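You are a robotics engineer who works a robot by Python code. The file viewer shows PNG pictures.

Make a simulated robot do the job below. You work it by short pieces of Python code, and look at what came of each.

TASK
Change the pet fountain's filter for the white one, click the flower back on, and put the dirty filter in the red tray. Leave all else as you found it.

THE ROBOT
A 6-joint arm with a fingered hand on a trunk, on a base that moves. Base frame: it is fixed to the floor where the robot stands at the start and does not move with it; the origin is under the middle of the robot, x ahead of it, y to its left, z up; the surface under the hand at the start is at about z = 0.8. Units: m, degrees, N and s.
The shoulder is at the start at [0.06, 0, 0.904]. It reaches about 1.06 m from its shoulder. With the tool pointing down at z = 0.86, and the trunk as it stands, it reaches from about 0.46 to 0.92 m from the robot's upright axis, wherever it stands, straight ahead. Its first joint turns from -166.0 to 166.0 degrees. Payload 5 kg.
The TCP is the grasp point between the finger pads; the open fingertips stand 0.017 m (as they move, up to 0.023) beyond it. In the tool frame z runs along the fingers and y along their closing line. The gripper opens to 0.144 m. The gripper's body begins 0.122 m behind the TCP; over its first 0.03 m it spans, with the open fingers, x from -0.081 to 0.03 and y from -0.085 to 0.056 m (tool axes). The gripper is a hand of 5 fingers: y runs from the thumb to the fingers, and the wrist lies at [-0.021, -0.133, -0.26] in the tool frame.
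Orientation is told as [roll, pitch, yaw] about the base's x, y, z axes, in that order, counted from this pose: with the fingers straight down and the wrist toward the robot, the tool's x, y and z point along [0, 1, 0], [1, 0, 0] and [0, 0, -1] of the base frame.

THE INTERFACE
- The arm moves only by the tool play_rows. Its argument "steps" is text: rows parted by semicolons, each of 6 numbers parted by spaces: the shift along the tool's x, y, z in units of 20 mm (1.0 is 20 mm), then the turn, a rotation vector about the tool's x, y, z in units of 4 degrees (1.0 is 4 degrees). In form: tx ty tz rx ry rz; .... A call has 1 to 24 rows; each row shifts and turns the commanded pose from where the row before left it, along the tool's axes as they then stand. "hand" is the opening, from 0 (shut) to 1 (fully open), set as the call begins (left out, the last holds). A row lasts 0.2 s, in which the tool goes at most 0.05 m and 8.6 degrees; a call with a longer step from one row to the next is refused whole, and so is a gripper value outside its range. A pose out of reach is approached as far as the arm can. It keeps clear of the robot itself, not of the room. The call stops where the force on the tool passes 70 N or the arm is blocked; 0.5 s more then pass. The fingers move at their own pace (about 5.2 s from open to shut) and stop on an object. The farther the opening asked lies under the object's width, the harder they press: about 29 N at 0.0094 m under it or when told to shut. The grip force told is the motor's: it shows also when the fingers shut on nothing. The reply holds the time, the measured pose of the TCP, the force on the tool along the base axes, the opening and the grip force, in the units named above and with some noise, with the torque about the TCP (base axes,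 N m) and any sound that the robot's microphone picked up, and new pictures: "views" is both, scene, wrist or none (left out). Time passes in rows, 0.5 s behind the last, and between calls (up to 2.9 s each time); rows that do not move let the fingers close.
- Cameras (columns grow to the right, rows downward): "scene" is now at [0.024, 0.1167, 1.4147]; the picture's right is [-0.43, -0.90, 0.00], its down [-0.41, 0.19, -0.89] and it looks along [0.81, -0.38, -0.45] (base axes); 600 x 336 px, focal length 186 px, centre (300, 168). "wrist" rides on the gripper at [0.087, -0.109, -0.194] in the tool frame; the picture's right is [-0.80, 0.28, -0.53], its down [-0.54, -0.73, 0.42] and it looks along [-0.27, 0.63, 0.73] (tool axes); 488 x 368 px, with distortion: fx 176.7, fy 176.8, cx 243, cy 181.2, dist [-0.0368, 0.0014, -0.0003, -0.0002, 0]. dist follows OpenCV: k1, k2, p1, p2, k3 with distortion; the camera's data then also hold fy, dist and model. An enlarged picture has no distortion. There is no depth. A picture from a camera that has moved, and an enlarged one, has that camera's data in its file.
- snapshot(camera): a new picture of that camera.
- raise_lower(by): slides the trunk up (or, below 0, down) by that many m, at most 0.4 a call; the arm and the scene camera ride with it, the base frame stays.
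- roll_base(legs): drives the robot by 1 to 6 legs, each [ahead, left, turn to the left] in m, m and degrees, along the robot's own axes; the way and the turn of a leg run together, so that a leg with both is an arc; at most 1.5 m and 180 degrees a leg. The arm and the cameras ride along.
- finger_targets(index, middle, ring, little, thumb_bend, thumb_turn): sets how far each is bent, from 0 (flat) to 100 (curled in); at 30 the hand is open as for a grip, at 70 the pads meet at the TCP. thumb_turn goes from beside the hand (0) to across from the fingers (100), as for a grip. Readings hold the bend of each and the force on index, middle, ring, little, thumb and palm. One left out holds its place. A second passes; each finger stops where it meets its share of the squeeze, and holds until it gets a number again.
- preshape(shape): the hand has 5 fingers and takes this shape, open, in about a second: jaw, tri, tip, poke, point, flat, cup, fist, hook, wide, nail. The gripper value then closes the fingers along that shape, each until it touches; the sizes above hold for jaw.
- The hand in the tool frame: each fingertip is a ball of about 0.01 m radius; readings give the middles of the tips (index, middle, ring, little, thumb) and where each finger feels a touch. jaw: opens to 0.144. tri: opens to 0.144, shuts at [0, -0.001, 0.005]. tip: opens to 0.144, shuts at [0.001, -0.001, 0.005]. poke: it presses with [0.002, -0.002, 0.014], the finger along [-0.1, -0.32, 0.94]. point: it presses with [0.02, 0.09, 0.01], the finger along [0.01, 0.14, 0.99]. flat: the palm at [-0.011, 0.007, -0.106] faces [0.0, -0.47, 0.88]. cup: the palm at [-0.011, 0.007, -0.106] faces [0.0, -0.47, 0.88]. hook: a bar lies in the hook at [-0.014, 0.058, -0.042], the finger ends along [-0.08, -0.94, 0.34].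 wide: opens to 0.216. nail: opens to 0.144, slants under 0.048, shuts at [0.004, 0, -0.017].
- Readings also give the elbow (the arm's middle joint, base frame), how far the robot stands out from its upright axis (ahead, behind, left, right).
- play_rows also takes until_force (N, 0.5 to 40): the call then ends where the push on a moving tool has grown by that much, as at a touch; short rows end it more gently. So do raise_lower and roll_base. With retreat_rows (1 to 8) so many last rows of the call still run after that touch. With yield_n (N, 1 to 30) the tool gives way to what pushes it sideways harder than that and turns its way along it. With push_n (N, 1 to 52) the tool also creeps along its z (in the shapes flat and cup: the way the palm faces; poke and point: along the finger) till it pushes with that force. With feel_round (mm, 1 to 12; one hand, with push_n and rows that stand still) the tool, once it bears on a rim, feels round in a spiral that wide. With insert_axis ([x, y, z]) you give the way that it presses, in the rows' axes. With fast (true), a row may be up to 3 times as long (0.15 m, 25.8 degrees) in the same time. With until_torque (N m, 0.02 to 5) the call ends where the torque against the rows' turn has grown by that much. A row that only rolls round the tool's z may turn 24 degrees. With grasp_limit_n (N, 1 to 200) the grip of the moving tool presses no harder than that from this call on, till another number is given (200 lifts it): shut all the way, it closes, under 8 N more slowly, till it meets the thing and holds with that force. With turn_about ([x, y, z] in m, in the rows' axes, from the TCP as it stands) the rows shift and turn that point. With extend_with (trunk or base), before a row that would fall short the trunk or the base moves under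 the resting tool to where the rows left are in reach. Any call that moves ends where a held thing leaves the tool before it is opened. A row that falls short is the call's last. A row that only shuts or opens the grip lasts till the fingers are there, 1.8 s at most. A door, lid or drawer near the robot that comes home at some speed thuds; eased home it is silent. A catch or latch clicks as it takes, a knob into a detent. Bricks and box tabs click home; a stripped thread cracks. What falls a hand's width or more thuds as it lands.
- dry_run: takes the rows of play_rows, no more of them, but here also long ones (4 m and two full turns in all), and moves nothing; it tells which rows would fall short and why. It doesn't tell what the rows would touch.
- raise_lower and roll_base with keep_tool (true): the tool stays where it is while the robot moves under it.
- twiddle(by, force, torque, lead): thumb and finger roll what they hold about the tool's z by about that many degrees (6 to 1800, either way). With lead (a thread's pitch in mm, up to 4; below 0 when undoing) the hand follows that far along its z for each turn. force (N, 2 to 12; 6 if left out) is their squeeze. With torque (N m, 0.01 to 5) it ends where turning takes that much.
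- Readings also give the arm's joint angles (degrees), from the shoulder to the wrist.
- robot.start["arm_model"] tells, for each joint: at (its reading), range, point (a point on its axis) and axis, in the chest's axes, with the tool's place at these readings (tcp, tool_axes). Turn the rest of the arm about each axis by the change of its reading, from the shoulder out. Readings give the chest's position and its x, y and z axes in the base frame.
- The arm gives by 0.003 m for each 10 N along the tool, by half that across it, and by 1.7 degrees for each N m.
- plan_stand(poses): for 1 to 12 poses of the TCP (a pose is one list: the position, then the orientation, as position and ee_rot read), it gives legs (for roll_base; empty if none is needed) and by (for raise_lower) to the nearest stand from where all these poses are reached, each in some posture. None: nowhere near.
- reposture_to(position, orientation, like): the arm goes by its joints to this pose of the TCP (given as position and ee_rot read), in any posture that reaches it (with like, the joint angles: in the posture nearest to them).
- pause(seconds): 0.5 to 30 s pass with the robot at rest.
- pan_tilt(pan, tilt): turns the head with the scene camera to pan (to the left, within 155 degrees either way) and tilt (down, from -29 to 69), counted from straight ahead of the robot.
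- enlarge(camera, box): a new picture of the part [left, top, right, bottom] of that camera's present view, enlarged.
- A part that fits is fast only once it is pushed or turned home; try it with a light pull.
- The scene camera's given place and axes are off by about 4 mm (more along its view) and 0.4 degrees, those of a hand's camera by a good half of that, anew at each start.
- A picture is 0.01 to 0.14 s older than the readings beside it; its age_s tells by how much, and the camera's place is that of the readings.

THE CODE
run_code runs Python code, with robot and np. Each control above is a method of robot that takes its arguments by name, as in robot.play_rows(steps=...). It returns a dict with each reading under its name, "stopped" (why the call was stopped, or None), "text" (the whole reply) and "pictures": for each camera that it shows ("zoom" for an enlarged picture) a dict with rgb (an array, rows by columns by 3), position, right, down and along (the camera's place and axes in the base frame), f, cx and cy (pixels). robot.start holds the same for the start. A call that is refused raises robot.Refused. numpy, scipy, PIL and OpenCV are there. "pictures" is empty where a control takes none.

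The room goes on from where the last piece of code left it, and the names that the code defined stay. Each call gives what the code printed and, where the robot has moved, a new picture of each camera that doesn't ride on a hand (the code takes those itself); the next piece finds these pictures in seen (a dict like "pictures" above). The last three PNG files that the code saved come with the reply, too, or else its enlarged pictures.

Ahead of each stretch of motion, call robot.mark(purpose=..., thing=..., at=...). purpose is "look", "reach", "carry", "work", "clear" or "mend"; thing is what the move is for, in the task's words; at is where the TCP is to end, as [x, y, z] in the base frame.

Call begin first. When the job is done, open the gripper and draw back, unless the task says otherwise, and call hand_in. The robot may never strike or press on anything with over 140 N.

Request:
begin()

```text
The code runs in /workdir/runs/start0.
t: 0.0
position: [0.4387, -0.1178, 0.9946]
ee_rot: [0.1, -0.1, 0.0]
force: [0.4, 0.7, 0.6]
ft_torque: [-0.01, 0.01, 0.02]
width: 0.1438
gripper_force: 0.2
shape: jaw
bend: [30.0, 30.0, 30.0, 30.0, 30.0, 97.0]
finger forces: [0.0, 0.0, 0.1, 0.0, 0.0, 0.0]
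fingertips: [[0.009, 0.0805, 0.0041], [-0.0165, 0.0823, 0.0062], [-0.039, 0.0825, 0.0007], [-0.06, 0.08, -0.0263], [0.0001, -0.0837, 0.0028]]
joint angles: [29.7, -27.5, 0.0, 120.4, 3.3, 65.4, -54.4]
elbow: [-0.0523, 0.0661, 1.2343]
trunk travel left (down, up): [-0.313, 0.277]
robot x, y, heading: [0.0049, -0.0021, -0.2]
stands out: [0.547, 0.319, 0.319, 0.319]
chest position: [0.0, 0.0004, 0.9036]
chest axes: [[1.0, 0.0, -0.0001], [0.0, 1.0, -0.0002], [0.0001, 0.0002, 1.0]]
head pan, tilt: [-25.2, 26.8]
at 0 s; pictures: scene
```

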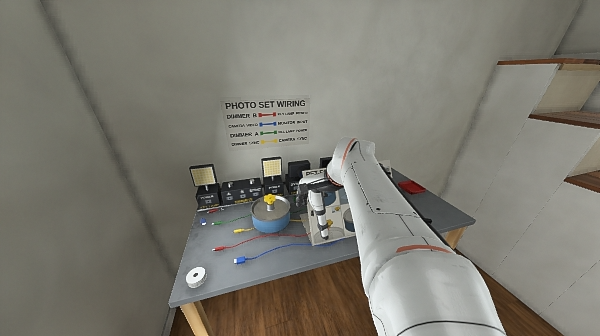

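```python
from PIL import Image
import json
def save(p,name,scale=1):
    im=Image.fromarray(np.asarray(p['rgb']).astype(np.uint8))
    if scale!=1: im=im.resize((int(im.width*scale),int(im.height*scale)),Image.LANCZOS)
    im.save(name)
def info(p):
    return {k:(v if k!='rgb' else np.asarray(v).shape) for k,v in p.items()}
print(robot.start.keys())
print(robot.start['arm_model'])
s=robot.snapshot(camera='scene'); print(info(s['pictures']['scene']))
z1=robot.enlarge(camera='scene',box=[160,140,490,320])['pictures']['zoom']; print(info(z1)); save(z1,'z1.png')
z2=robot.enlarge(camera='scene',box=[230,180,310,240])['pictures']['zoom']; print(info(z2)); save(z2,'z2.png')
w=robot.snapshot(camera='wrist')['pictures']['wrist']; print(info(w)); save(w,'w.png',2)
```

```text
dict_keys(['stopped', 'text', 't', 'position', 'ee_rot', 'force', 'ft_torque', 'width', 'gripper_force', 'shape', 'bend', 'finger forces', 'fingertips', 'joint angles', 'elbow', 'trunk travel left (down, up)', 'robot x, y, heading', 'stands out', 'chest position', 'chest axes', 'head pan, tilt', 'pictures', 'arm_model'])
{'at': [29.65, -27.52, 0.0, 120.4, 3.25, 65.37, -54.43], 'range': [[-164.0, 164.0], [-84.0, 118.0], [0.0, 0.0], [2.0, 147.0], [-164.0, 164.0], [-164.0, 164.0], [-172.0, 172.0]], 'point': [[0.0599, -0.0002, -0.1714], [0.0599, -0.0002, 0.0002], [0.0173, 0.024, 0.0944], [-0.0519, 0.0634, 0.3321], [0.0637, -0.0025, 0.3645], [0.3059, -0.1403, 0.3505], [0.348, -0.1403, 0.2945]], 'axis': [[0.0001, 0.0002, -1.0], [0.4947, 0.8691, 0.0002], [0.0, 0.0, 0.0], [0.4947, 0.8691, 0.0002], [0.868, -0.4941, -0.0504], [0.864, 0.503, 0.024], [0.6015, -0.0006, -0.7989]], 'slides': [False, False, False, False, False, False, False], 'tcp': [0.4391, -0.1191, 0.0902], 'tool_axes': [[0.0008, 1.0, -0.0002], [1.0, -0.0008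, -0.0004], [-0.0004, -0.0002, -1.0]]}
{'position': array([0.024 , 0.1167, 1.4147]), 'right': array([-4.257e-01, -9.049e-01,  2.000e-04]), 'down': array([-0.4086,  0.192 , -0.8923]), 'along': array([ 0.8074, -0.3799, -0.4515]), 'f': 186.0, 'cx': 300.0, 'cy': 168.0, 'age_s': 0.097, 'rgb': (336, 600, 3)}
{'position': array([0.024 , 0.1167, 1.4147]), 'right': array([-4.257e-01, -9.049e-01,  2.000e-04]), 'down': array([-0.4086,  0.192 , -0.8923]), 'along': array([ 0.8074, -0.3799, -0.4515]), 'f': 338.2, 'cx': 254.5, 'cy': 55.3, 'age_s': 0.097, 'rgb': (336, 600, 3)}
{'position': array([0.024 , 0.1167, 1.4147]), 'right': array([-4.257e-01, -9.049e-01,  2.000e-04]), 'down': array([-0.4086,  0.192 , -0.8923]), 'along': array([ 0.8074, -0.3799, -0.4515]), 'f': 1041.7, 'cx': 468.0, 'cy': -67.2, 'age_s': 0.097, 'rgb': (336, 600, 3)}
{'position': array([ 0.3308, -0.0326,  1.1883]), 'right': array([ 0.2835, -0.7952,  0.5359]), 'down': array([-0.7262, -0.543 , -0.4216]), 'along': array([ 0.6263, -0.2697, -0.7314]), 'f': 176.7, 'cx': 243.0, 'cy': 181.2, 'fy': 176.8, 'dist': array([-0.0368,  0.0014, -0.0003, -0.0002,  0.    ]), 'model': 'radial', 'age_s': 0.101, 'rgb': (368, 488, 3)}
at 0 s; pictures: z1.png, z2.png, w.png
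```

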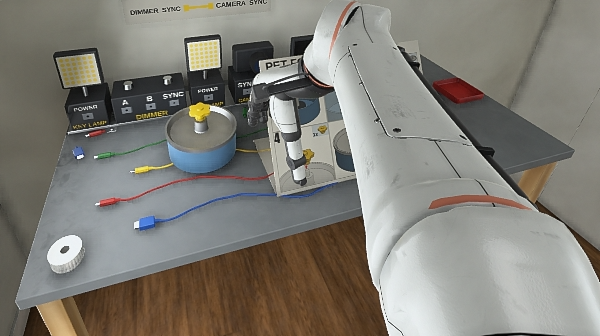

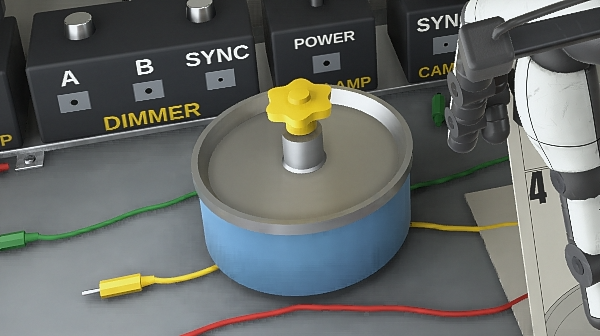

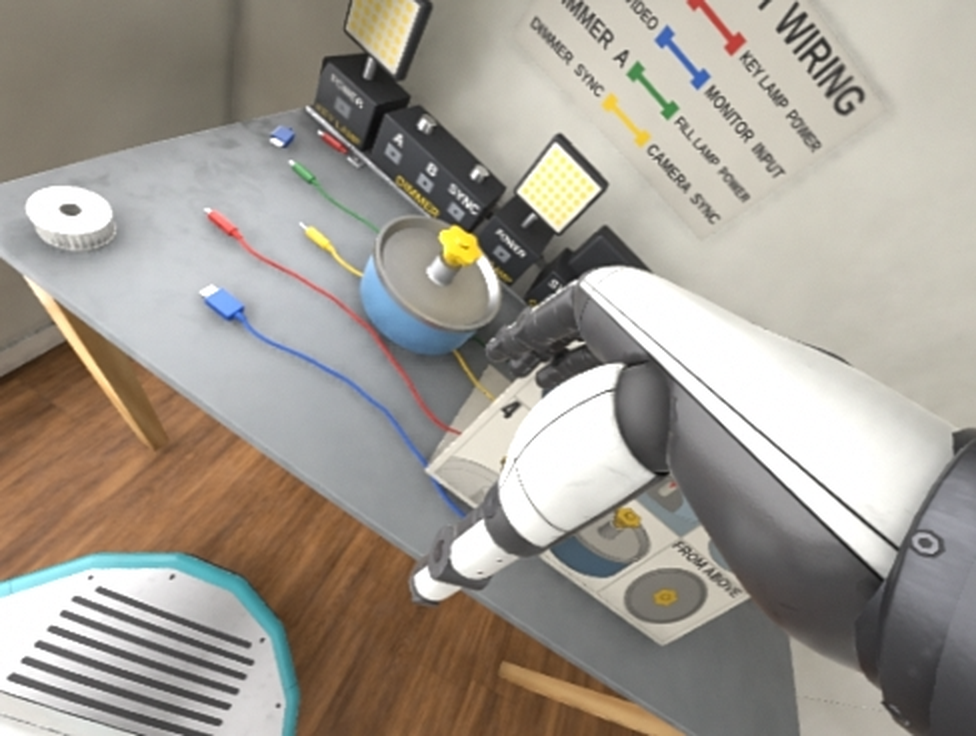

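```python
z=robot.enlarge(camera='scene',box=[285,160,400,255])['pictures']['zoom']; save(z,'z1.png',2)
z=robot.enlarge(camera='wrist',box=[170,90,270,190])['pictures']['zoom']; print(info(z)); save(z,'z2.png',2); zw0=z
z=robot.enlarge(camera='wrist',box=[200,170,400,330])['pictures']['zoom']; print(info(z)); save(z,'z3.png',2)
```

```text
{'position': array([ 0.3308, -0.0326,  1.1883]), 'right': array([ 0.2835, -0.7952,  0.5359]), 'down': array([-0.7262, -0.543 , -0.4216]), 'along': array([ 0.6263, -0.2697, -0.7314]), 'f': 648.4, 'cx': 329.9, 'cy': 339.7, 'age_s': 0.101, 'rgb': (372, 488, 3)}
{'position': array([ 0.3308, -0.0326,  1.1883]), 'right': array([ 0.2835, -0.7952,  0.5359]), 'down': array([-0.7262, -0.543 , -0.4216]), 'along': array([ 0.6263, -0.2697, -0.7314]), 'f': 387.8, 'cx': 109.3, 'cy': 25.0, 'age_s': 0.101, 'rgb': (372, 488, 3)}
at 0 s; pictures: z1.png, z2.png, z3.png
```

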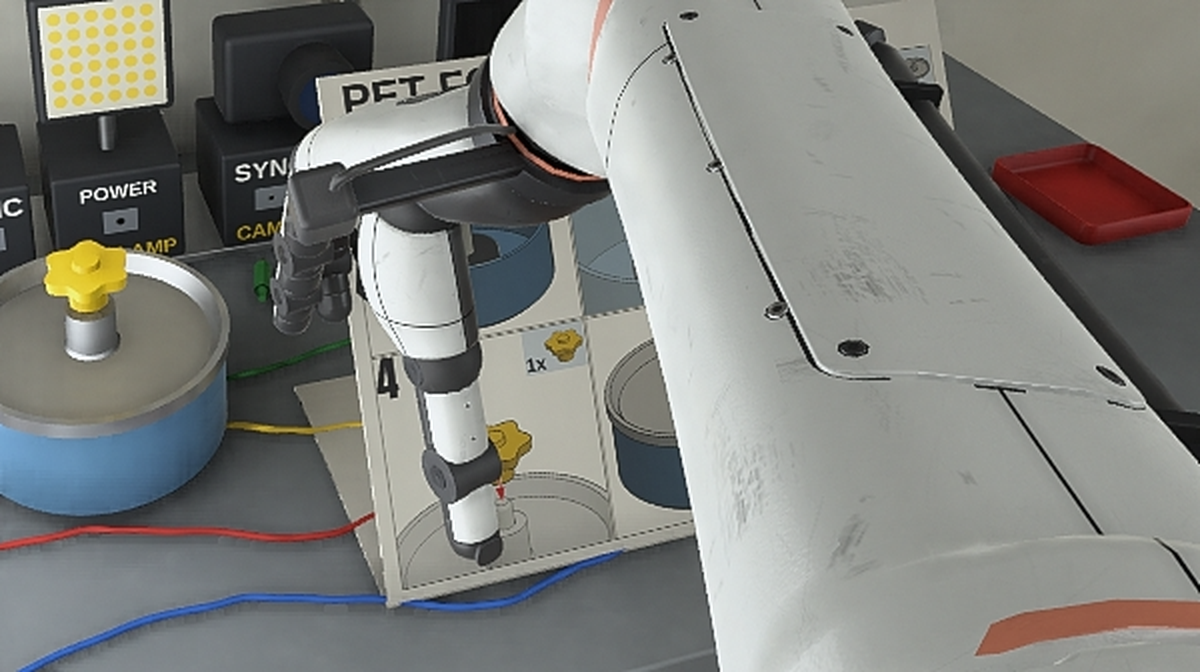

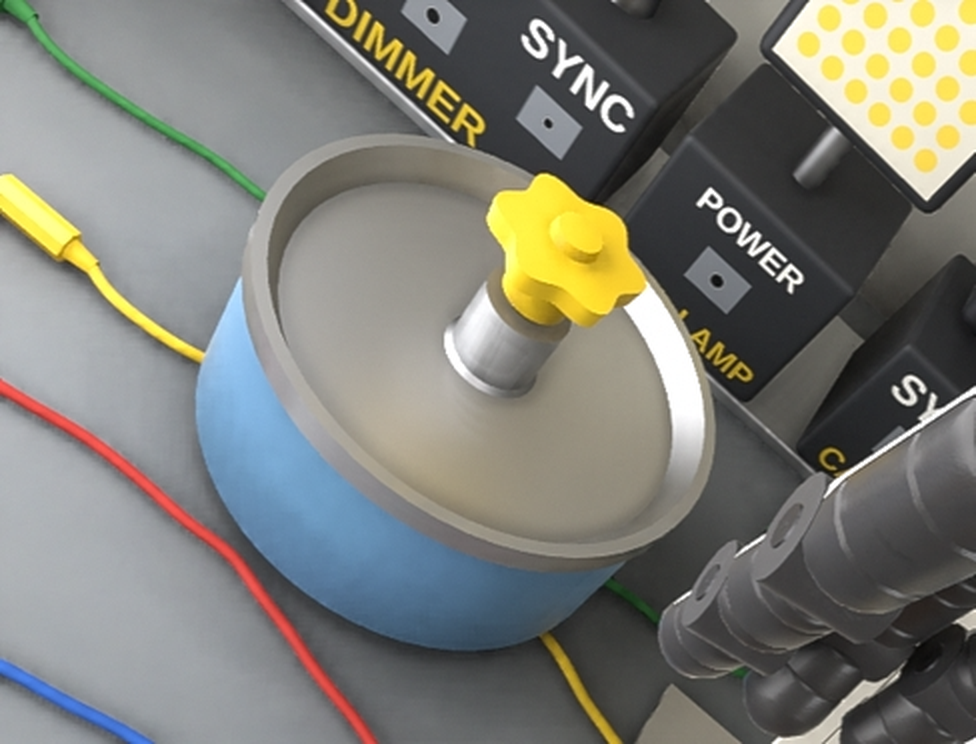

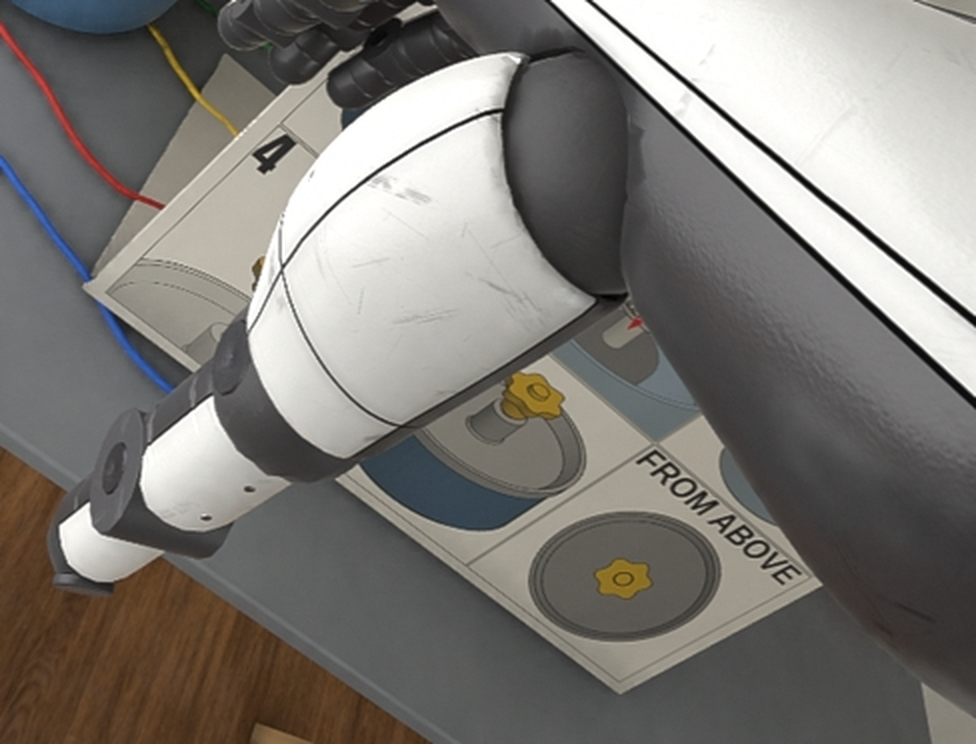

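```python
import cv2
from scipy.spatial.transform import Rotation as Rot
def ray(p,u,v):
    if 'dist' in p and p.get('dist') is not None:
        K=np.array([[p['f'],0,p['cx']],[0,p.get('fy',p['f']),p['cy']],[0,0,1]])
        x,y=cv2.undistortPoints(np.array([[[u,v]]],float),K,np.array(p['dist'],float))[0,0]
    else:
        x=(u-p['cx'])/p['f']; y=(v-p['cy'])/p['f']
    d=np.array(p['right'])*x+np.array(p['down'])*y+np.array(p['along'])
    return np.array(p['position'],float), d/np.linalg.norm(d)
def onz(p,u,v,z):
    o,d=ray(p,u,v); return o+d*(z-o[2])/d[2]
def proj(p,X):
    X=np.atleast_2d(X)-np.array(p['position'])
    x=X@np.array(p['right']); y=X@np.array(p['down']); z=X@np.array(p['along'])
    x=x/z;y=y/z
    if 'dist' in p and p.get('dist') is not None:
        k1,k2,p1,p2,k3=p['dist']; r2=x*x+y*y
        rad=1+k1*r2+k2*r2**2+k3*r2**3
        x,y=x*rad+2*p1*x*y+p2*(r2+2*x*x), y*rad+p1*(r2+2*y*y)+2*p2*x*y
    return np.stack([p['cx']+p['f']*x,p['cy']+p.get('fy',p['f'])*y],1)
def tri(rays):
    A=np.zeros((3,3));b=np.zeros(3)
    for o,d in rays:
        M=np.eye(3)-np.outer(d,d);A+=M;b+=M@o
    X=np.linalg.solve(A,b)
    return X,[np.linalg.norm(np.cross(X-o,d)) for o,d in rays]
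np.set_printoptions(precision=4,suppress=True)
print('flower top',tri([ray(z2,299.5,94),ray(zw0,578/2,232/2)]))
zs_f=robot.enlarge(camera='scene',box=[170,260,225,295])['pictures']['zoom']; save(zs_f,'z1.png',2); print(info(zs_f))
zw_f=robot.enlarge(camera='wrist',box=[0,75,80,140])['pictures']['zoom']; save(zw_f,'z2.png',2); print(info(zw_f))
zs_b=robot.enlarge(camera='scene',box=[240,185,300,240])['pictures']['zoom']; save(zs_b,'z3.png',2); print(info(zs_b))
```

```text
flower top (array([ 0.6696, -0.0453,  0.9452]), [np.float64(0.0010762131908734216), np.float64(0.0010762131908734524)])
{'position': array([0.024 , 0.1167, 1.4147]), 'right': array([-0.4257, -0.9049,  0.0002]), 'down': array([-0.4086,  0.192 , -0.8923]), 'along': array([ 0.8074, -0.3799, -0.4515]), 'f': 1785.8, 'cx': 1284.0, 'cy': -883.2, 'age_s': 0.097, 'rgb': (336, 600, 3)}
{'position': array([ 0.3308, -0.0326,  1.1883]), 'right': array([ 0.2835, -0.7952,  0.5359]), 'down': array([-0.7262, -0.543 , -0.4216]), 'along': array([ 0.6263, -0.2697, -0.7314]), 'f': 881.7, 'cx': 1329.7, 'cy': 582.5, 'age_s': 0.101, 'rgb': (372, 488, 3)}
{'position': array([0.024 , 0.1167, 1.4147]), 'right': array([-0.4257, -0.9049,  0.0002]), 'down': array([-0.4086,  0.192 , -0.8923]), 'along': array([ 0.8074, -0.3799, -0.4515]), 'f': 1136.4, 'cx': 483.3, 'cy': -103.9, 'age_s': 0.097, 'rgb': (336, 600, 3)}
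at 0 s; pictures: z1.png, z2.png, z3.png
```

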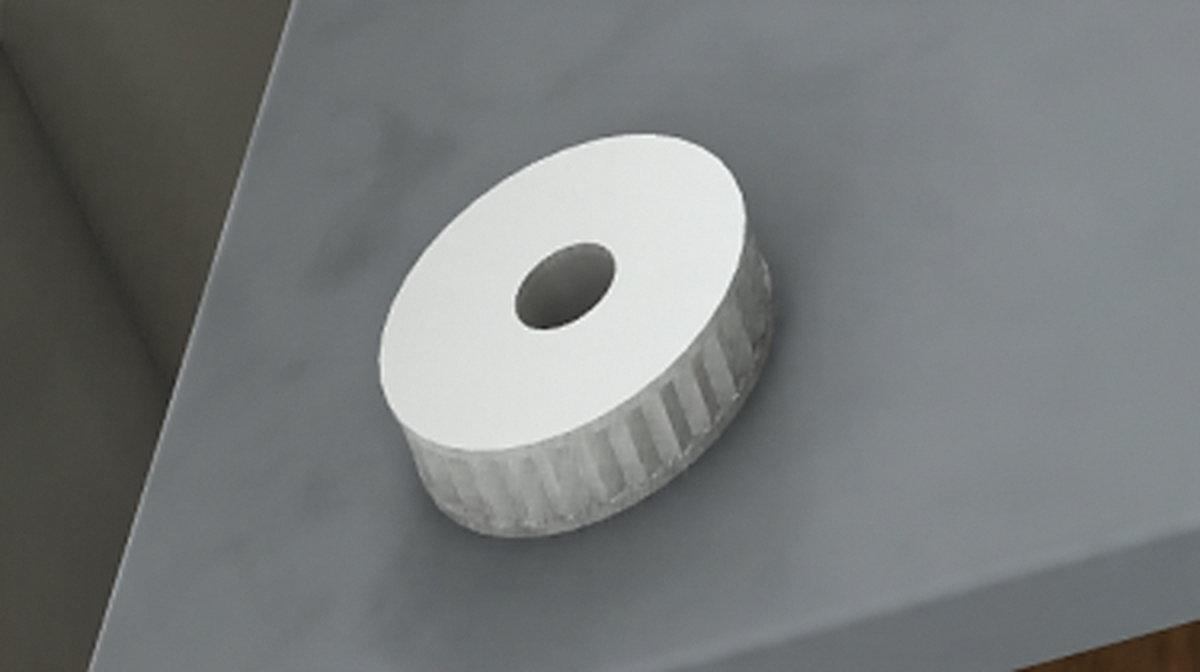

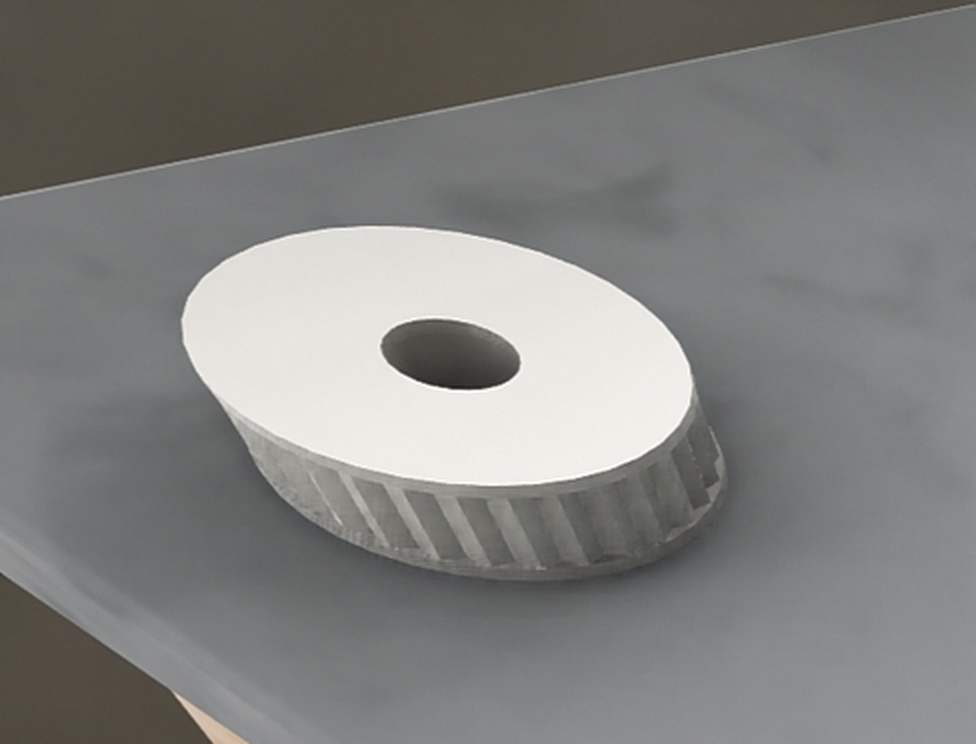

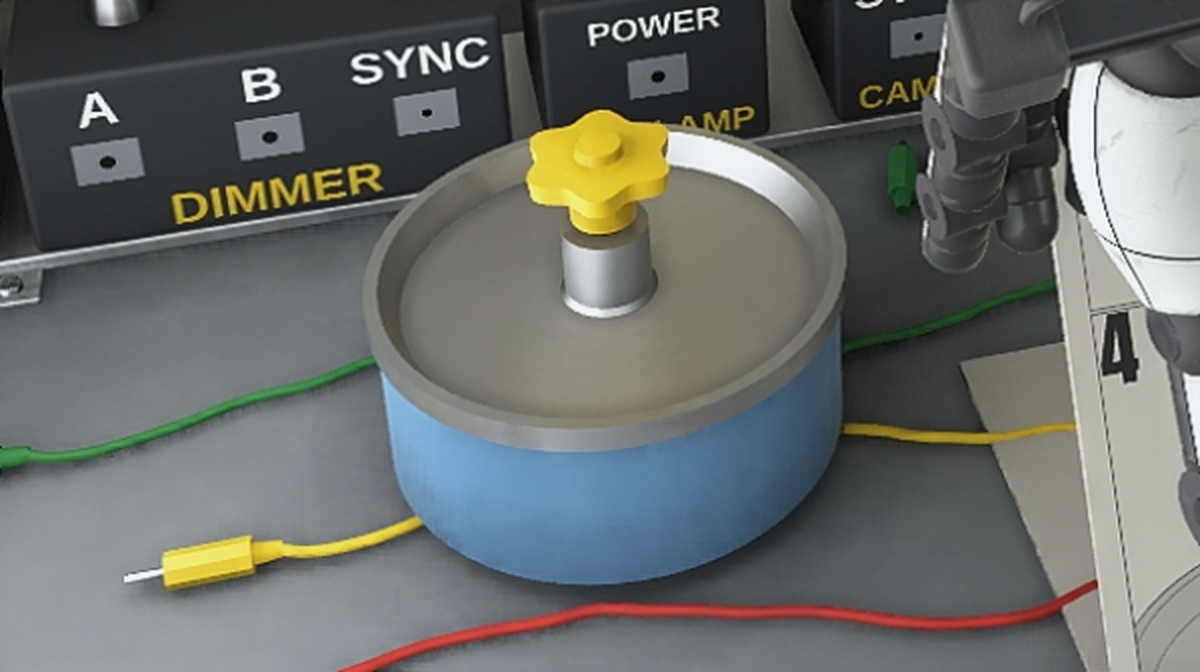

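```python
from scipy.optimize import least_squares
def H(pts,s=2): return [((u+0.5)/s-0.5,(v+0.5)/s-0.5) for u,v in pts]
def fitcirc(obs,x0,fixz=None,fixxy=None):
    def unpack(x):
        c=list(x)
        if fixz is not None: c[2]=fixz
        if fixxy is not None: c[0],c[1]=fixxy
        return c
    def res(x):
        c=unpack(x); r=[]
        for p,pts in obs:
            for u,v in pts:
                X=onz(p,u,v,c[2]); r.append(np.hypot(X[0]-c[0],X[1]-c[1])-c[3])
        return np.array(r)
    s=least_squares(res,x0); return np.array(unpack(s.x)),np.abs(s.fun).max()
print('white hole',tri([ray(zs_f,*H([(565,286)])[0]),ray(zw_f,*H([(451,354)])[0])]))
print('white top',fitcirc([(zs_f,H([(379,360),(480,450),(640,134),(746,215),(620,407),(500,180),(700,327),(403,422)])),(zw_f,H([(181,320),(380,226),(693,385),(510,485),(300,437),(600,280)]))],[0.5,0.25,0.82,0.035]))
print('white hole',fitcirc([(zs_f,H([(515,305),(545,329),(616,265),(588,242)])),(zw_f,H([(381,346),(521,363),(440,319),(465,390)]))],[0.5,0.25,0.82,0.01]))
c,_=fitcirc([(zs_f,H([(379,360),(480,450),(640,134),(746,215),(620,407),(500,180),(700,327),(403,422)])),(zw_f,H([(181,320),(380,226),(693,385),(510,485),(300,437),(600,280)]))],[0.5,0.25,0.82,0.035])
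print('white bottom',fitcirc([(zs_f,H([(520,538),(440,510),(650,497),(774,310),(740,405)])),(zw_f,H([(560,582),(730,480),(400,560),(290,505)]))],[0.5,0.25,0.8,0.035],fixxy=c[:2]))
rim=fitcirc([(zs_b,H([(363,295),(847,260),(590,429),(420,190),(760,147),(440,395),(780,366)])),(zw0,H([(400,134),(270,185),(248,260),(714,430),(590,557),(400,470),(680,340)]))],[0.67,-0.04,0.88,0.08]);print('lid rim',rim)
print('lid floor',fitcirc([(zs_b,H([(401,310),(815,275),(480,200),(720,178)])),(zw0,H([(279,280),(400,182),(671,440),(640,520)]))],[0.67,-0.04,0.88,0.08]))
print('bowl bottom',fitcirc([(zs_b,H([(590,584),(420,520),(825,465),(720,555),(490,566)])),(zw0,H([(197,410),(470,650),(290,570),(560,626),(230,500)]))],[0.67,-0.04,0.8,0.08]))
print('collar base',fitcirc([(zs_b,H([(560,290),(657,283),(608,318),(580,312),(640,308)])),(zw0,H([(444,340),(510,396),(470,382),(536,380)]))],[0.67,-0.04,0.88,0.015]))
print('collar top',fitcirc([(zs_b,H([(561,225),(648,218),(605,250),(578,244),(635,240)])),(zw0,H([(487,285),(545,341),(510,325),(570,325)]))],[0.67,-0.04,0.9,0.015]))
for a,b in [((535,140),(497,198)),((603,112),(546,176)),((664,128),(613,212)),((665,172),(645,275)),((597,201),(603,311)),((530,182),(520,258))]:
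    print(tri([ray(zs_b,*H([a])[0]),ray(zw0,*H([b])[0])]))
for nm,uv in dict(tl=(17,301),tr=(574,151),fr=(360,209),bl=(67,135),card_fl=(277,196),card_bl=(254,140),redplug=(100,204),blueplug=(135,225),yelplug=(132,171),tray=(458,95)).items():
    print(nm,onz(z1,*uv,0.8))
```

```text
white hole (array([0.5131, 0.2596, 0.8296]), [np.float64(0.0027247942480039633), np.float64(0.0027247942480038614)])
white top (array([0.5138, 0.2595, 0.8297, 0.0275]), np.float64(0.003960116469131282))
white hole (array([ 0.0213, -0.3001,  0.7997,  0.77  ]), np.float64(0.008695151626416653))
white bottom (array([0.5138, 0.2595, 0.8049, 0.0274]), np.float64(0.0035038791544318645))
lid rim (array([ 0.6744, -0.0451,  0.8908,  0.0847]), np.float64(0.00685072362963568))
lid floor (array([ 0.6808, -0.0468,  0.8745,  0.0756]), np.float64(0.002770289878296084))
bowl bottom (array([ 0.6804, -0.0468,  0.8157,  0.0853]), np.float64(0.0011696083215636255))
collar base (array([ 0.6712, -0.045 ,  0.883 ,  0.0177]), np.float64(0.0010250522457186835))
collar top (array([ 0.6696, -0.0452,  0.9122,  0.0154]), np.float64(0.0011710758602174916))
(array([ 0.6482, -0.02  ,  0.961 ]), [np.float64(0.007713216568637355), np.float64(0.007713216568637318)])
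(array([ 0.5969, -0.0293,  1.0069]), [np.float64(0.003128950862644135), np.float64(0.0031289508626439724)])
(array([ 0.5883, -0.0454,  1.009 ]), [np.float64(0.0030329080158766272), np.float64(0.0030329080158765635)])
(array([ 0.6678, -0.0676,  0.9385]), [np.float64(0.007788484492455611), np.float64(0.0077884844924557195)])
(array([ 0.8264, -0.081 ,  0.8041]), [np.float64(0.0004062633243650368), np.float64(0.00040626332436503583)])
(array([ 0.7297, -0.0346,  0.8849]), [np.float64(0.007502916012007519), np.float64(0.007502916012007539)])
tl [0.4764 0.3375 0.8   ]
tr [ 0.277  -0.9143  0.8   ]
fr [ 0.3747 -0.2957  0.8   ]
bl [0.9036 0.2718 0.8   ]
card_fl [ 0.4791 -0.1524  0.8   ]
card_bl [ 0.6667 -0.1843  0.8   ]
redplug [0.6229 0.2026 0.8   ]
blueplug [0.5386 0.1414 0.8   ]
yelplug [0.6915 0.1277 0.8   ]
tray [ 0.5803 -0.8801  0.8   ]
at 0 s; pictures: none, as the robot has not moved
```

```python
def ortho(p,xr,yr,z,res=0.001):
    xs=np.arange(xr[1],xr[0],-res); ys=np.arange(yr[1],yr[0],-res)
    X,Y=np.meshgrid(xs,ys,indexing='ij')
    uv=proj(p,np.stack([X.ravel(),Y.ravel(),np.full(X.size,z)],1)).astype(np.float32)
    im=cv2.remap(np.asarray(p['rgb']).astype(np.uint8),uv[:,0].reshape(X.shape),uv[:,1].reshape(X.shape),cv2.INTER_CUBIC)
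    return im
def grid(im,xr,yr,res,step=0.1):
    im=im.copy()
    for x in np.arange(np.ceil(xr[0]/step)*step,xr[1],step):
        r=int(round((xr[1]-x)/res)); cv2.line(im,(0,r),(im.shape[1],r),(0,255,255),1); cv2.putText(im,'%.2f'%x,(2,r-2),0,0.4,(255,255,0),1)
    for y in np.arange(np.ceil(yr[0]/step)*step,yr[1],step):
        c=int(round((yr[1]-y)/res)); cv2.line(im,(c,0),(c,im.shape[0]),(0,255,255),1); cv2.putText(im,'%.2f'%y,(c+2,12),0,0.4,(255,255,0),1)
    return im
za=robot.enlarge(camera='scene',box=[160,190,340,315])['pictures']['zoom']
xr,yr=(0.35,0.95),(-0.3,0.4)
Image.fromarray(grid(ortho(za,xr,yr,0.8,0.0007),xr,yr,0.0007)).save('z1.png')
xr,yr=(0.2,0.95),(-1.0,0.4)
Image.fromarray(grid(ortho(w,xr,yr,0.8,0.0012),xr,yr,0.0012)).save('z2.png')
Image.fromarray(grid(ortho(z1,xr,yr,0.8,0.0012),xr,yr,0.0012)).save('z3.png')
a=np.array([0.4791,-0.1524,0.8]);b=np.array([0.6667,-0.1843,0.8]);n=np.cross(b-a,[0,0,1])
o,d=ray(z1,259,61);T=o+d*((a-o)@n)/(d@n);print('card top left',T, 'top right',onz(z1,418,40,T[2]))
```

```text
card top left [ 0.625  -0.1772  1.0619] top right [ 0.5562 -0.5922  1.0619]
at 0 s; pictures: z1.png, z2.png, z3.png
```

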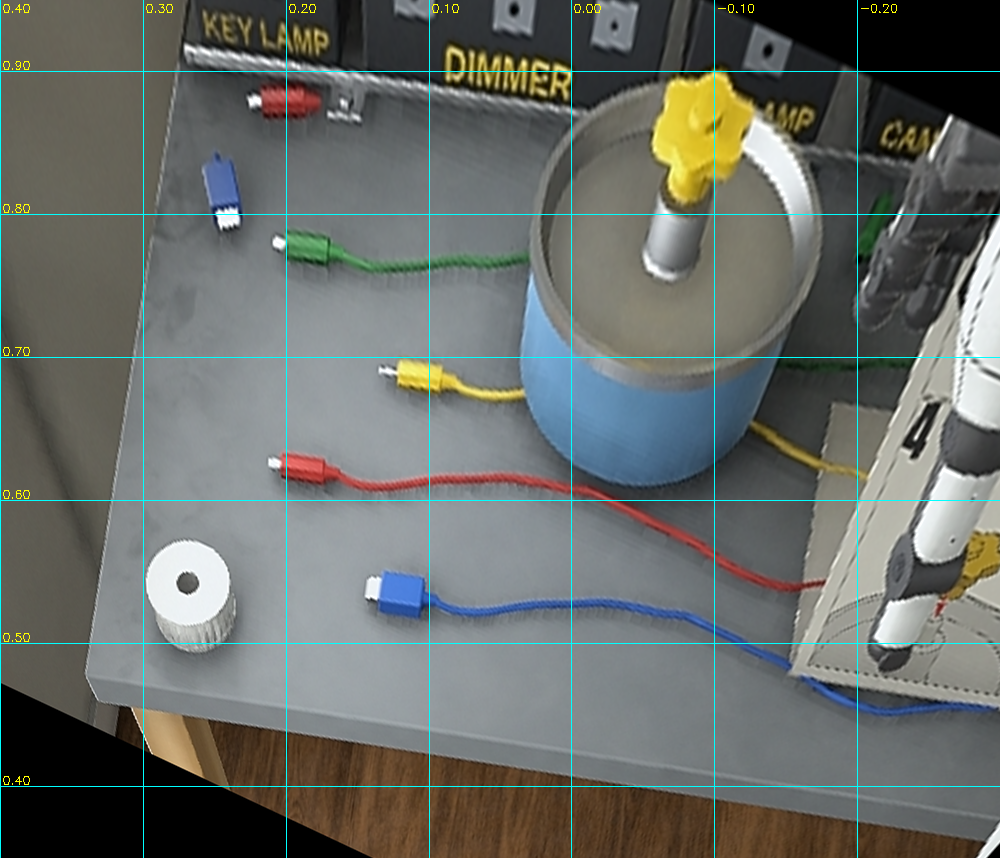

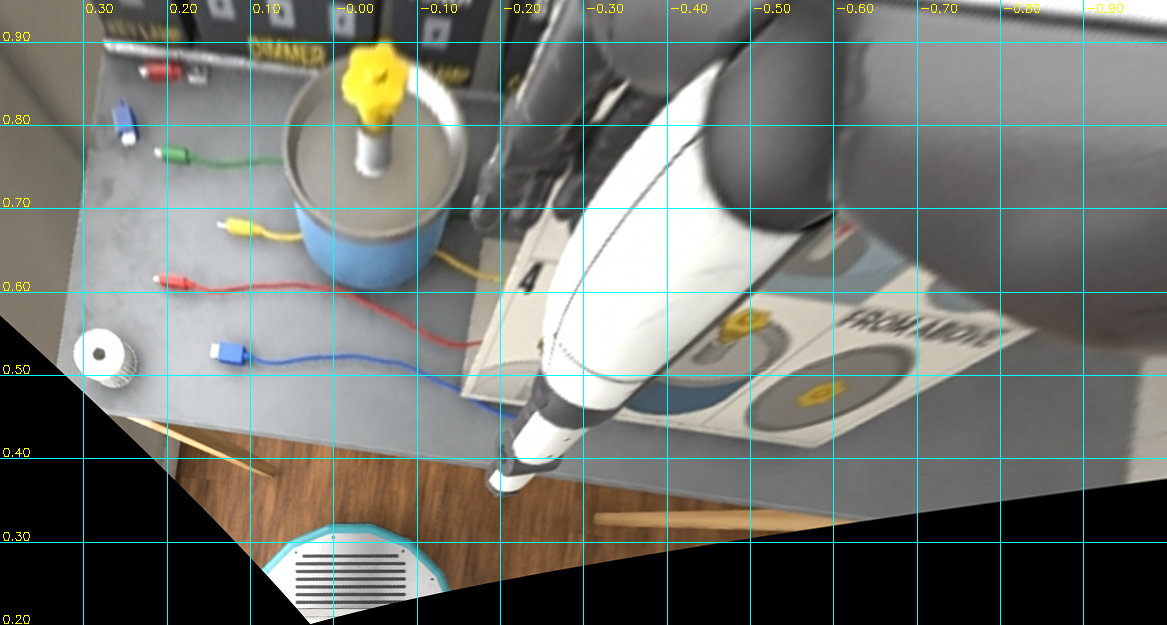

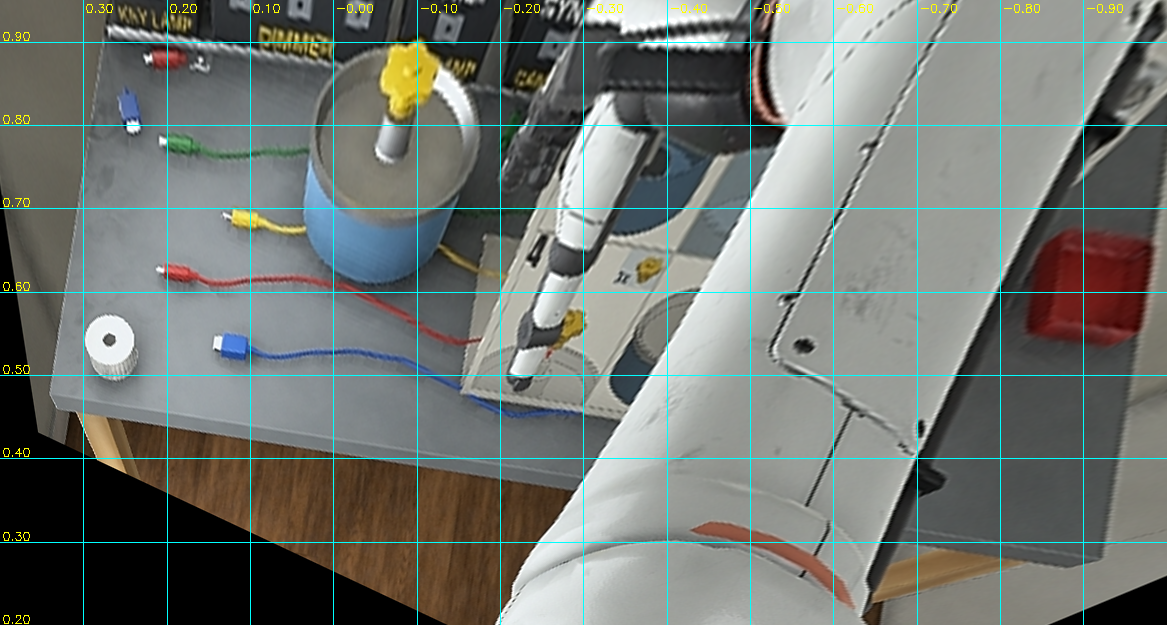

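```python
poses=[[0.68,-0.047,0.84,0,0,0],[0.68,-0.047,1.03,0,0,0],[0.515,0.26,0.82,0,0,20],[0.70,0.21,0.83,0,0,0],[0.495,-0.02,0.83,0,0,0],[0.58,-0.88,0.83,0,0,-45],[0.58,-0.88,0.95,0,0,-45]]
r=robot.plan_stand(poses=poses); print(r['text'])
zt=robot.enlarge(camera='scene',box=[385,168,440,203])['pictures']['zoom']; save(zt,'z1.png',2); print(info(zt))
```

```text
legs: [[0.225, -0.3, 0.0]]
by: 0.0
{'position': array([0.024 , 0.1167, 1.4147]), 'right': array([-0.4257, -0.9049,  0.0002]), 'down': array([-0.4086,  0.192 , -0.8923]), 'along': array([ 0.8074, -0.3799, -0.4515]), 'f': 1785.8, 'cx': -780.0, 'cy': 0.0, 'age_s': 0.097, 'rgb': (336, 600, 3)}
at 0 s; pictures: scene, z1.png
```

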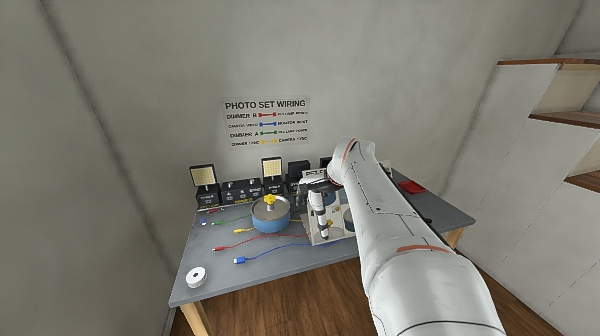

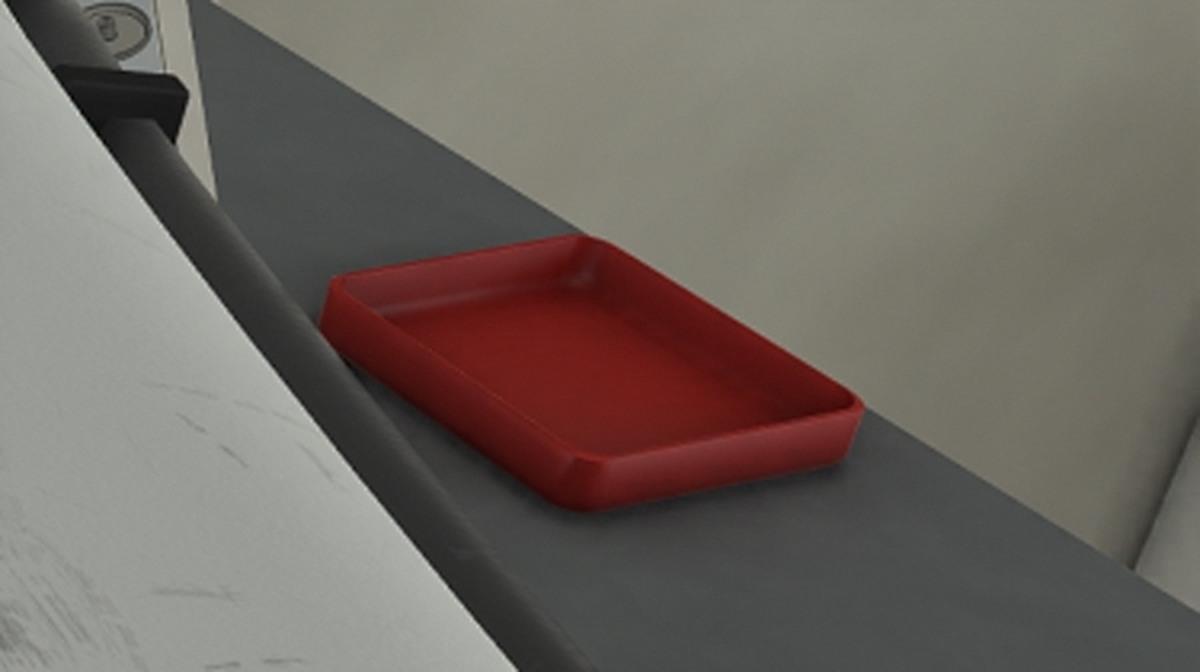

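```python
am=robot.start['arm_model']
A0=np.array(am['at']);AP=np.array(am['point']);AX=np.array(am['axis']);RNG=np.array(am['range'])
R0=np.array([[0,1,0],[1,0,0],[0,0,-1.]]).T
def Rof(rpy): return Rot.from_euler('xyz',rpy,degrees=True).as_matrix()@R0
def rpyof(R): return Rot.from_matrix(R@R0.T).as_euler('xyz',degrees=True)
def fk(q):
    R=np.eye(3);t=np.zeros(3);pts=[]
    for i in range(7):
        pts.append(R@AP[i]+t)
        if np.linalg.norm(AX[i])<0.5: continue
        Ri=Rot.from_rotvec(AX[i]/np.linalg.norm(AX[i])*np.radians(q[i]-A0[i])).as_matrix()
        t=t+R@(AP[i]-Ri@AP[i]);R=R@Ri
    return R@np.array(am['tcp'])+t,R@np.array(am['tool_axes']).T,np.array(pts)
idx=[0,1,3,4,5,6]
def ik(p,rpy,base=(0,0,0),zc=0.9036,q0=None):
    Rb=Rot.from_euler('z',base[2],degrees=True).as_matrix();tb=np.array([base[0],base[1],zc])
    pl=Rb.T@(np.array(p)-tb);Rl=Rb.T@Rof(rpy)
    def res(x):
        q=np.zeros(7);q[idx]=x;P,R,_=fk(q)
        return np.r_[P-pl,0.3*Rot.from_matrix(R@Rl.T).as_rotvec()]
    s=least_squares(res,(A0 if q0 is None else np.array(q0))[idx],bounds=(RNG[idx,0],RNG[idx,1]))
    q=np.zeros(7);q[idx]=s.x
    return q,np.linalg.norm(s.fun),fk(q)[2]@Rb.T+tb
print([onz(zt,*H([c])[0],0.82) for c in [(328,278),(592,233),(870,403),(585,462)]])
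print([onz(zt,*H([c])[0],0.80) for c in [(318,330),(850,462),(580,516)]])
for base in [(0,0,0),(0,-0.22,0),(0,-0.28,0),(0.04,-0.25,0)]:
    print(base)
    for P in poses+[[0.4387,-0.1178,0.9946,0,0,0]]:
        q,e,pts=ik(P[:3],P[3:],base);print(P,np.round(q),round(e,4),pts[3].round(2),pts[5].round(2))
```

```text
[array([ 0.6529, -0.8463,  0.82  ]), array([ 0.6361, -0.9485,  0.82  ]), array([ 0.5323, -0.9326,  0.82  ]), array([ 0.5477, -0.8261,  0.82  ])]
[array([ 0.6528, -0.8483,  0.8   ]), array([ 0.531 , -0.9307,  0.8   ]), array([ 0.5468, -0.8308,  0.8   ])]
(0, 0, 0)
[0.68, -0.047, 0.84, 0, 0, 0] [  8.  11.   0. 105.   2.  32. -24.] 0.0 [ 0.16 -0.01  1.24] [ 0.55 -0.07  1.1 ]
[0.68, -0.047, 1.03, 0, 0, 0] [  8.   7.   0.  83. -11.  63. -27.] 0.0 [ 0.14 -0.01  1.25] [ 0.55 -0.07  1.29]
[0.515, 0.26, 0.82, 0, 0, 20] [-30.  -3.   0. 125. -22.  27.  16.] 0.0 [0.08 0.01 1.26] [0.4  0.19 1.08]
[0.7, 0.21, 0.83, 0, 0, 0] [-20.  19.   0.  96. -33.  37.  27.] 0.0 [0.2  0.05 1.23] [0.57 0.19 1.09]
[0.495, -0.02, 0.83, 0, 0, 0] [  8. -18.   0. 137.   4.  29. -24.] 0.0 [-0.01  0.01  1.25] [ 0.36 -0.04  1.09]
[0.58, -0.88, 0.83, 0, 0, -45] [ 62.  74.   0.  12.  -2.  53. -34.] 0.1115 [ 0.22 -0.31  0.97] [ 0.41 -0.67  1.04]
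[0.58, -0.88, 0.95, 0, 0, -45] [ 63.  66.   0.  12.  -4.  58. -34.] 0.133 [ 0.22 -0.3   1.01] [ 0.4  -0.65  1.13]
[0.4387, -0.1178, 0.9946, 0, 0, 0] [ 29. -28.   0. 120.   3.  65. -54.] 0.0 [-0.05  0.06  1.24] [ 0.31 -0.14  1.25]
(0, -0.22, 0)
[0.68, -0.047, 0.84, 0, 0, 0] [-17.  14.   0. 101. -30.  36.  23.] 0.0 [ 0.18 -0.18  1.24] [ 0.55 -0.07  1.1 ]
[0.68, -0.047, 1.03, 0, 0, 0] [-17.  10.   0.  79. -30.  65.   3.] 0.0 [ 0.16 -0.19  1.25] [ 0.55 -0.07  1.29]
[0.515, 0.26, 0.82, 0, 0, 20] [-51.  18.   0.  98. -43.  41.  42.] 0.0 [ 0.15 -0.1   1.23] [0.4  0.19 1.08]
[0.7, 0.21, 0.83, 0, 0, 0] [-39.  37.   0.  68. -45.  57.  39.] 0.0 [ 0.25 -0.07  1.16] [0.57 0.19 1.09]
[0.495, -0.02, 0.83, 0, 0, 0] [-31. -10.   0. 130. -45.  38.  46.] 0.0 [ 0.04 -0.23  1.26] [ 0.36 -0.04  1.09]
[0.58, -0.88, 0.83, 0, 0, -45] [ 55.  51.   0.  45.  -7.  55. -28.] 0.0 [ 0.23 -0.46  1.1 ] [ 0.47 -0.8   1.09]
[0.58, -0.88, 0.95, 0, 0, -45] [ 55.  60.   0.  12. -18.  84. -34.] 0.0046 [ 0.25 -0.49  1.04] [ 0.47 -0.8   1.21]
[0.4387, -0.1178, 0.9946, 0, 0, 0] [-18. -32.   0. 123. -31.  63.   6.] 0.0 [-0.08 -0.27  1.23] [ 0.31 -0.14  1.25]
(0, -0.28, 0)
[0.68, -0.047, 0.84, 0, 0, 0] [-24.  17.   0.  97. -36.  40.  30.] 0.0 [ 0.19 -0.22  1.23] [ 0.55 -0.07  1.1 ]
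[0.68, -0.047, 1.03, 0, 0, 0] [-24.  14.   0.  74. -35.  68.   9.] 0.0 [ 0.17 -0.23  1.24] [ 0.55 -0.07  1.29]
[0.515, 0.26, 0.82, 0, 0, 20] [-55.  26.   0.  87. -44.  46.  43.] 0.0 [ 0.17 -0.13  1.21] [0.4  0.19 1.08]
[0.7, 0.21, 0.83, 0, 0, 0] [-43.  45.   0.  55. -47.  64.  37.] 0.0 [ 0.27 -0.09  1.12] [0.57 0.19 1.09]
[0.495, -0.02, 0.83, 0, 0, 0] [-38.  -5.   0. 125. -50.  42.  55.] 0.0 [ 0.07 -0.27  1.26] [ 0.36 -0.04  1.09]
[0.58, -0.88, 0.83, 0, 0, -45] [ 52.  40.   0.  64.  -6.  46. -22.] 0.0 [ 0.22 -0.48  1.15] [ 0.47 -0.8   1.09]
[0.58, -0.88, 0.95, 0, 0, -45] [ 52.  39.   0.  48. -13.  66. -26.] 0.0 [ 0.22 -0.48  1.15] [ 0.47 -0.8   1.21]
[0.4387, -0.1178, 0.9946, 0, 0, 0] [-30. -27.   0. 120. -39.  66.  19.] 0.0 [-0.05 -0.34  1.24] [ 0.31 -0.14  1.25]
(0.04, -0.25, 0)
[0.68, -0.047, 0.84, 0, 0, 0] [-22.   9.   0. 107. -35.  37.  31.] 0.0 [ 0.19 -0.21  1.25] [ 0.55 -0.07  1.1 ]
[0.68, -0.047, 1.03, 0, 0, 0] [-22.   5.   0.  85. -34.  66.   9.] 0.0 [ 0.17 -0.22  1.25] [ 0.55 -0.07  1.29]
[0.515, 0.26, 0.82, 0, 0, 20] [-56.  19.   0.  98. -47.  44.  48.] 0.0 [ 0.18 -0.13  1.23] [0.4  0.19 1.08]
[0.7, 0.21, 0.83, 0, 0, 0] [-43.  35.   0.  71. -48.  58.  44.] 0.0 [ 0.27 -0.09  1.17] [0.57 0.19 1.09]
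[0.495, -0.02, 0.83, 0, 0, 0] [-39. -13.   0. 132. -50.  43.  54.] 0.0 [ 0.07 -0.28  1.26] [ 0.36 -0.04  1.09]
[0.58, -0.88, 0.83, 0, 0, -45] [ 56.  40.   0.  64.  -2.  47. -29.] 0.0 [ 0.24 -0.46  1.15] [ 0.47 -0.8   1.09]
[0.58, -0.88, 0.95, 0, 0, -45] [ 56.  40.   0.  48. -10.  66. -31.] 0.0 [ 0.24 -0.46  1.15] [ 0.47 -0.8   1.21]
[0.4387, -0.1178, 0.9946, 0, 0, 0] [-28. -36.   0. 126. -38.  69.  15.] 0.0 [-0.06 -0.33  1.21] [ 0.31 -0.14  1.25]
at 0 s; pictures: none, as the robot has not moved
```

```python
def plane(p,a,b):
    o,d1=ray(p,*a);_,d2=ray(p,*b);n=np.cross(d1,d2);return o,n/np.linalg.norm(n)
zc=robot.enlarge(camera='wrist',box=[200,170,400,330])['pictures']['zoom']
o,n=plane(zc,*H([(84,288),(330,68)]))
for uv in [(259,61),(277,196)]:
    oo,d=ray(z1,*uv);print(oo+d*((o-oo)@n)/(d@n))
s=robot.snapshot(camera='wrist');print(s.keys());print(s['text'])
s=robot.snapshot(camera='wrist');print(s['text'], info(s['pictures']['wrist']))
from scipy.interpolate import CubicSpline, PchipInterpolator
last=robot.start
def cur():
    return np.array(last['position'],float),np.array(last['ee_rot'],float)
def mkrows(poses,p0,Rc):
    rows=[]
    for p,R in poses:
        t=Rc.T@(p-p0)/0.02; rv=np.degrees(Rot.from_matrix(Rc.T@R).as_rotvec())/4
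        rows.append(' '.join('%.4f'%v for v in np.r_[t,rv])); p0,Rc=p,R
    return rows
def path(wps,step=0.025,n=None,start=None,ease=True):
    p0,e0=cur() if start is None else (np.array(start[:3],float),np.array(start[3:],float))
    W=np.array([np.r_[p0,e0]]+[np.array(x,float) for x in wps])
    seg=np.maximum(np.linalg.norm(np.diff(W[:,:3],axis=0),axis=1),np.linalg.norm(np.diff(W[:,3:],axis=0),axis=1)*0.004)+1e-6
    S=np.r_[0,np.cumsum(seg)];f=PchipInterpolator(S,W)
    if n is None: n=int(min(24,max(2,np.ceil(S[-1]/step))))
    u=np.arange(1,n+1)/n
    if ease: u=0.4*u+0.6*(3*u**2-2*u**3)
    Q=f(u*S[-1])
    return mkrows([(q[:3],Rof(q[3:])) for q in Q],p0,Rof(e0)),Q
def show(r,keys=('t','stopped','position','ee_rot','force','ft_torque','width','gripper_force','bend','finger forces','fingertips')):
    print(r['text'])
def play(rows,**kw):
    global last
    last=robot.play_rows(steps='; '.join(rows),**kw); show(last); return last
Z='0 0 0 0 0 0'
rows,Q=path([[0.51,-0.055,1.005,0,0,0],[0.675,-0.043,1.01,0,0,0]]);print(Q);print(robot.dry_run(steps='; '.join(rows))['text'])
```

```text
[ 0.4513 -0.0923  1.1639]
[ 0.4295 -0.1231  0.867 ]
dict_keys(['stopped', 'text', 'taken', 'pictures'])
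taken
taken {'position': array([ 0.3308, -0.0326,  1.1883]), 'right': array([ 0.2835, -0.7952,  0.5359]), 'down': array([-0.7262, -0.543 , -0.4216]), 'along': array([ 0.6263, -0.2697, -0.7314]), 'f': 176.7, 'cx': 243.0, 'cy': 181.2, 'fy': 176.8, 'dist': array([-0.0368,  0.0014, -0.0003, -0.0002,  0.    ]), 'model': 'radial', 'age_s': 0.101, 'rgb': (368, 488, 3)}
[[ 0.4475 -0.1063  0.9964  0.0809 -0.0809  0.    ]
 [ 0.461  -0.0895  0.999   0.0527 -0.0527  0.    ]
 [ 0.4791 -0.0712  1.0019  0.0224 -0.0224  0.    ]
 [ 0.5012 -0.0574  1.0044  0.0019 -0.0019  0.    ]
 [ 0.5268 -0.0524  1.006   0.      0.      0.    ]
 [ 0.5547 -0.0489  1.0073  0.      0.      0.    ]
 [ 0.5837 -0.0463  1.0085  0.      0.      0.    ]
 [ 0.6122 -0.0445  1.0093  0.      0.      0.    ]
 [ 0.6383 -0.0435  1.0098  0.      0.      0.    ]
 [ 0.66   -0.0431  1.01    0.      0.      0.    ]
 [ 0.675  -0.043   1.01    0.      0.      0.    ]]
every row is in reach
fingertips at the last pose, as now bent (base frame): [[0.757, -0.035, 1.004], [0.758, -0.06, 1.003], [0.759, -0.083, 1.009], [0.756, -0.105, 1.035], [0.593, -0.044, 1.006]]
at 0 s; pictures: scene, 016_zoom.png
```

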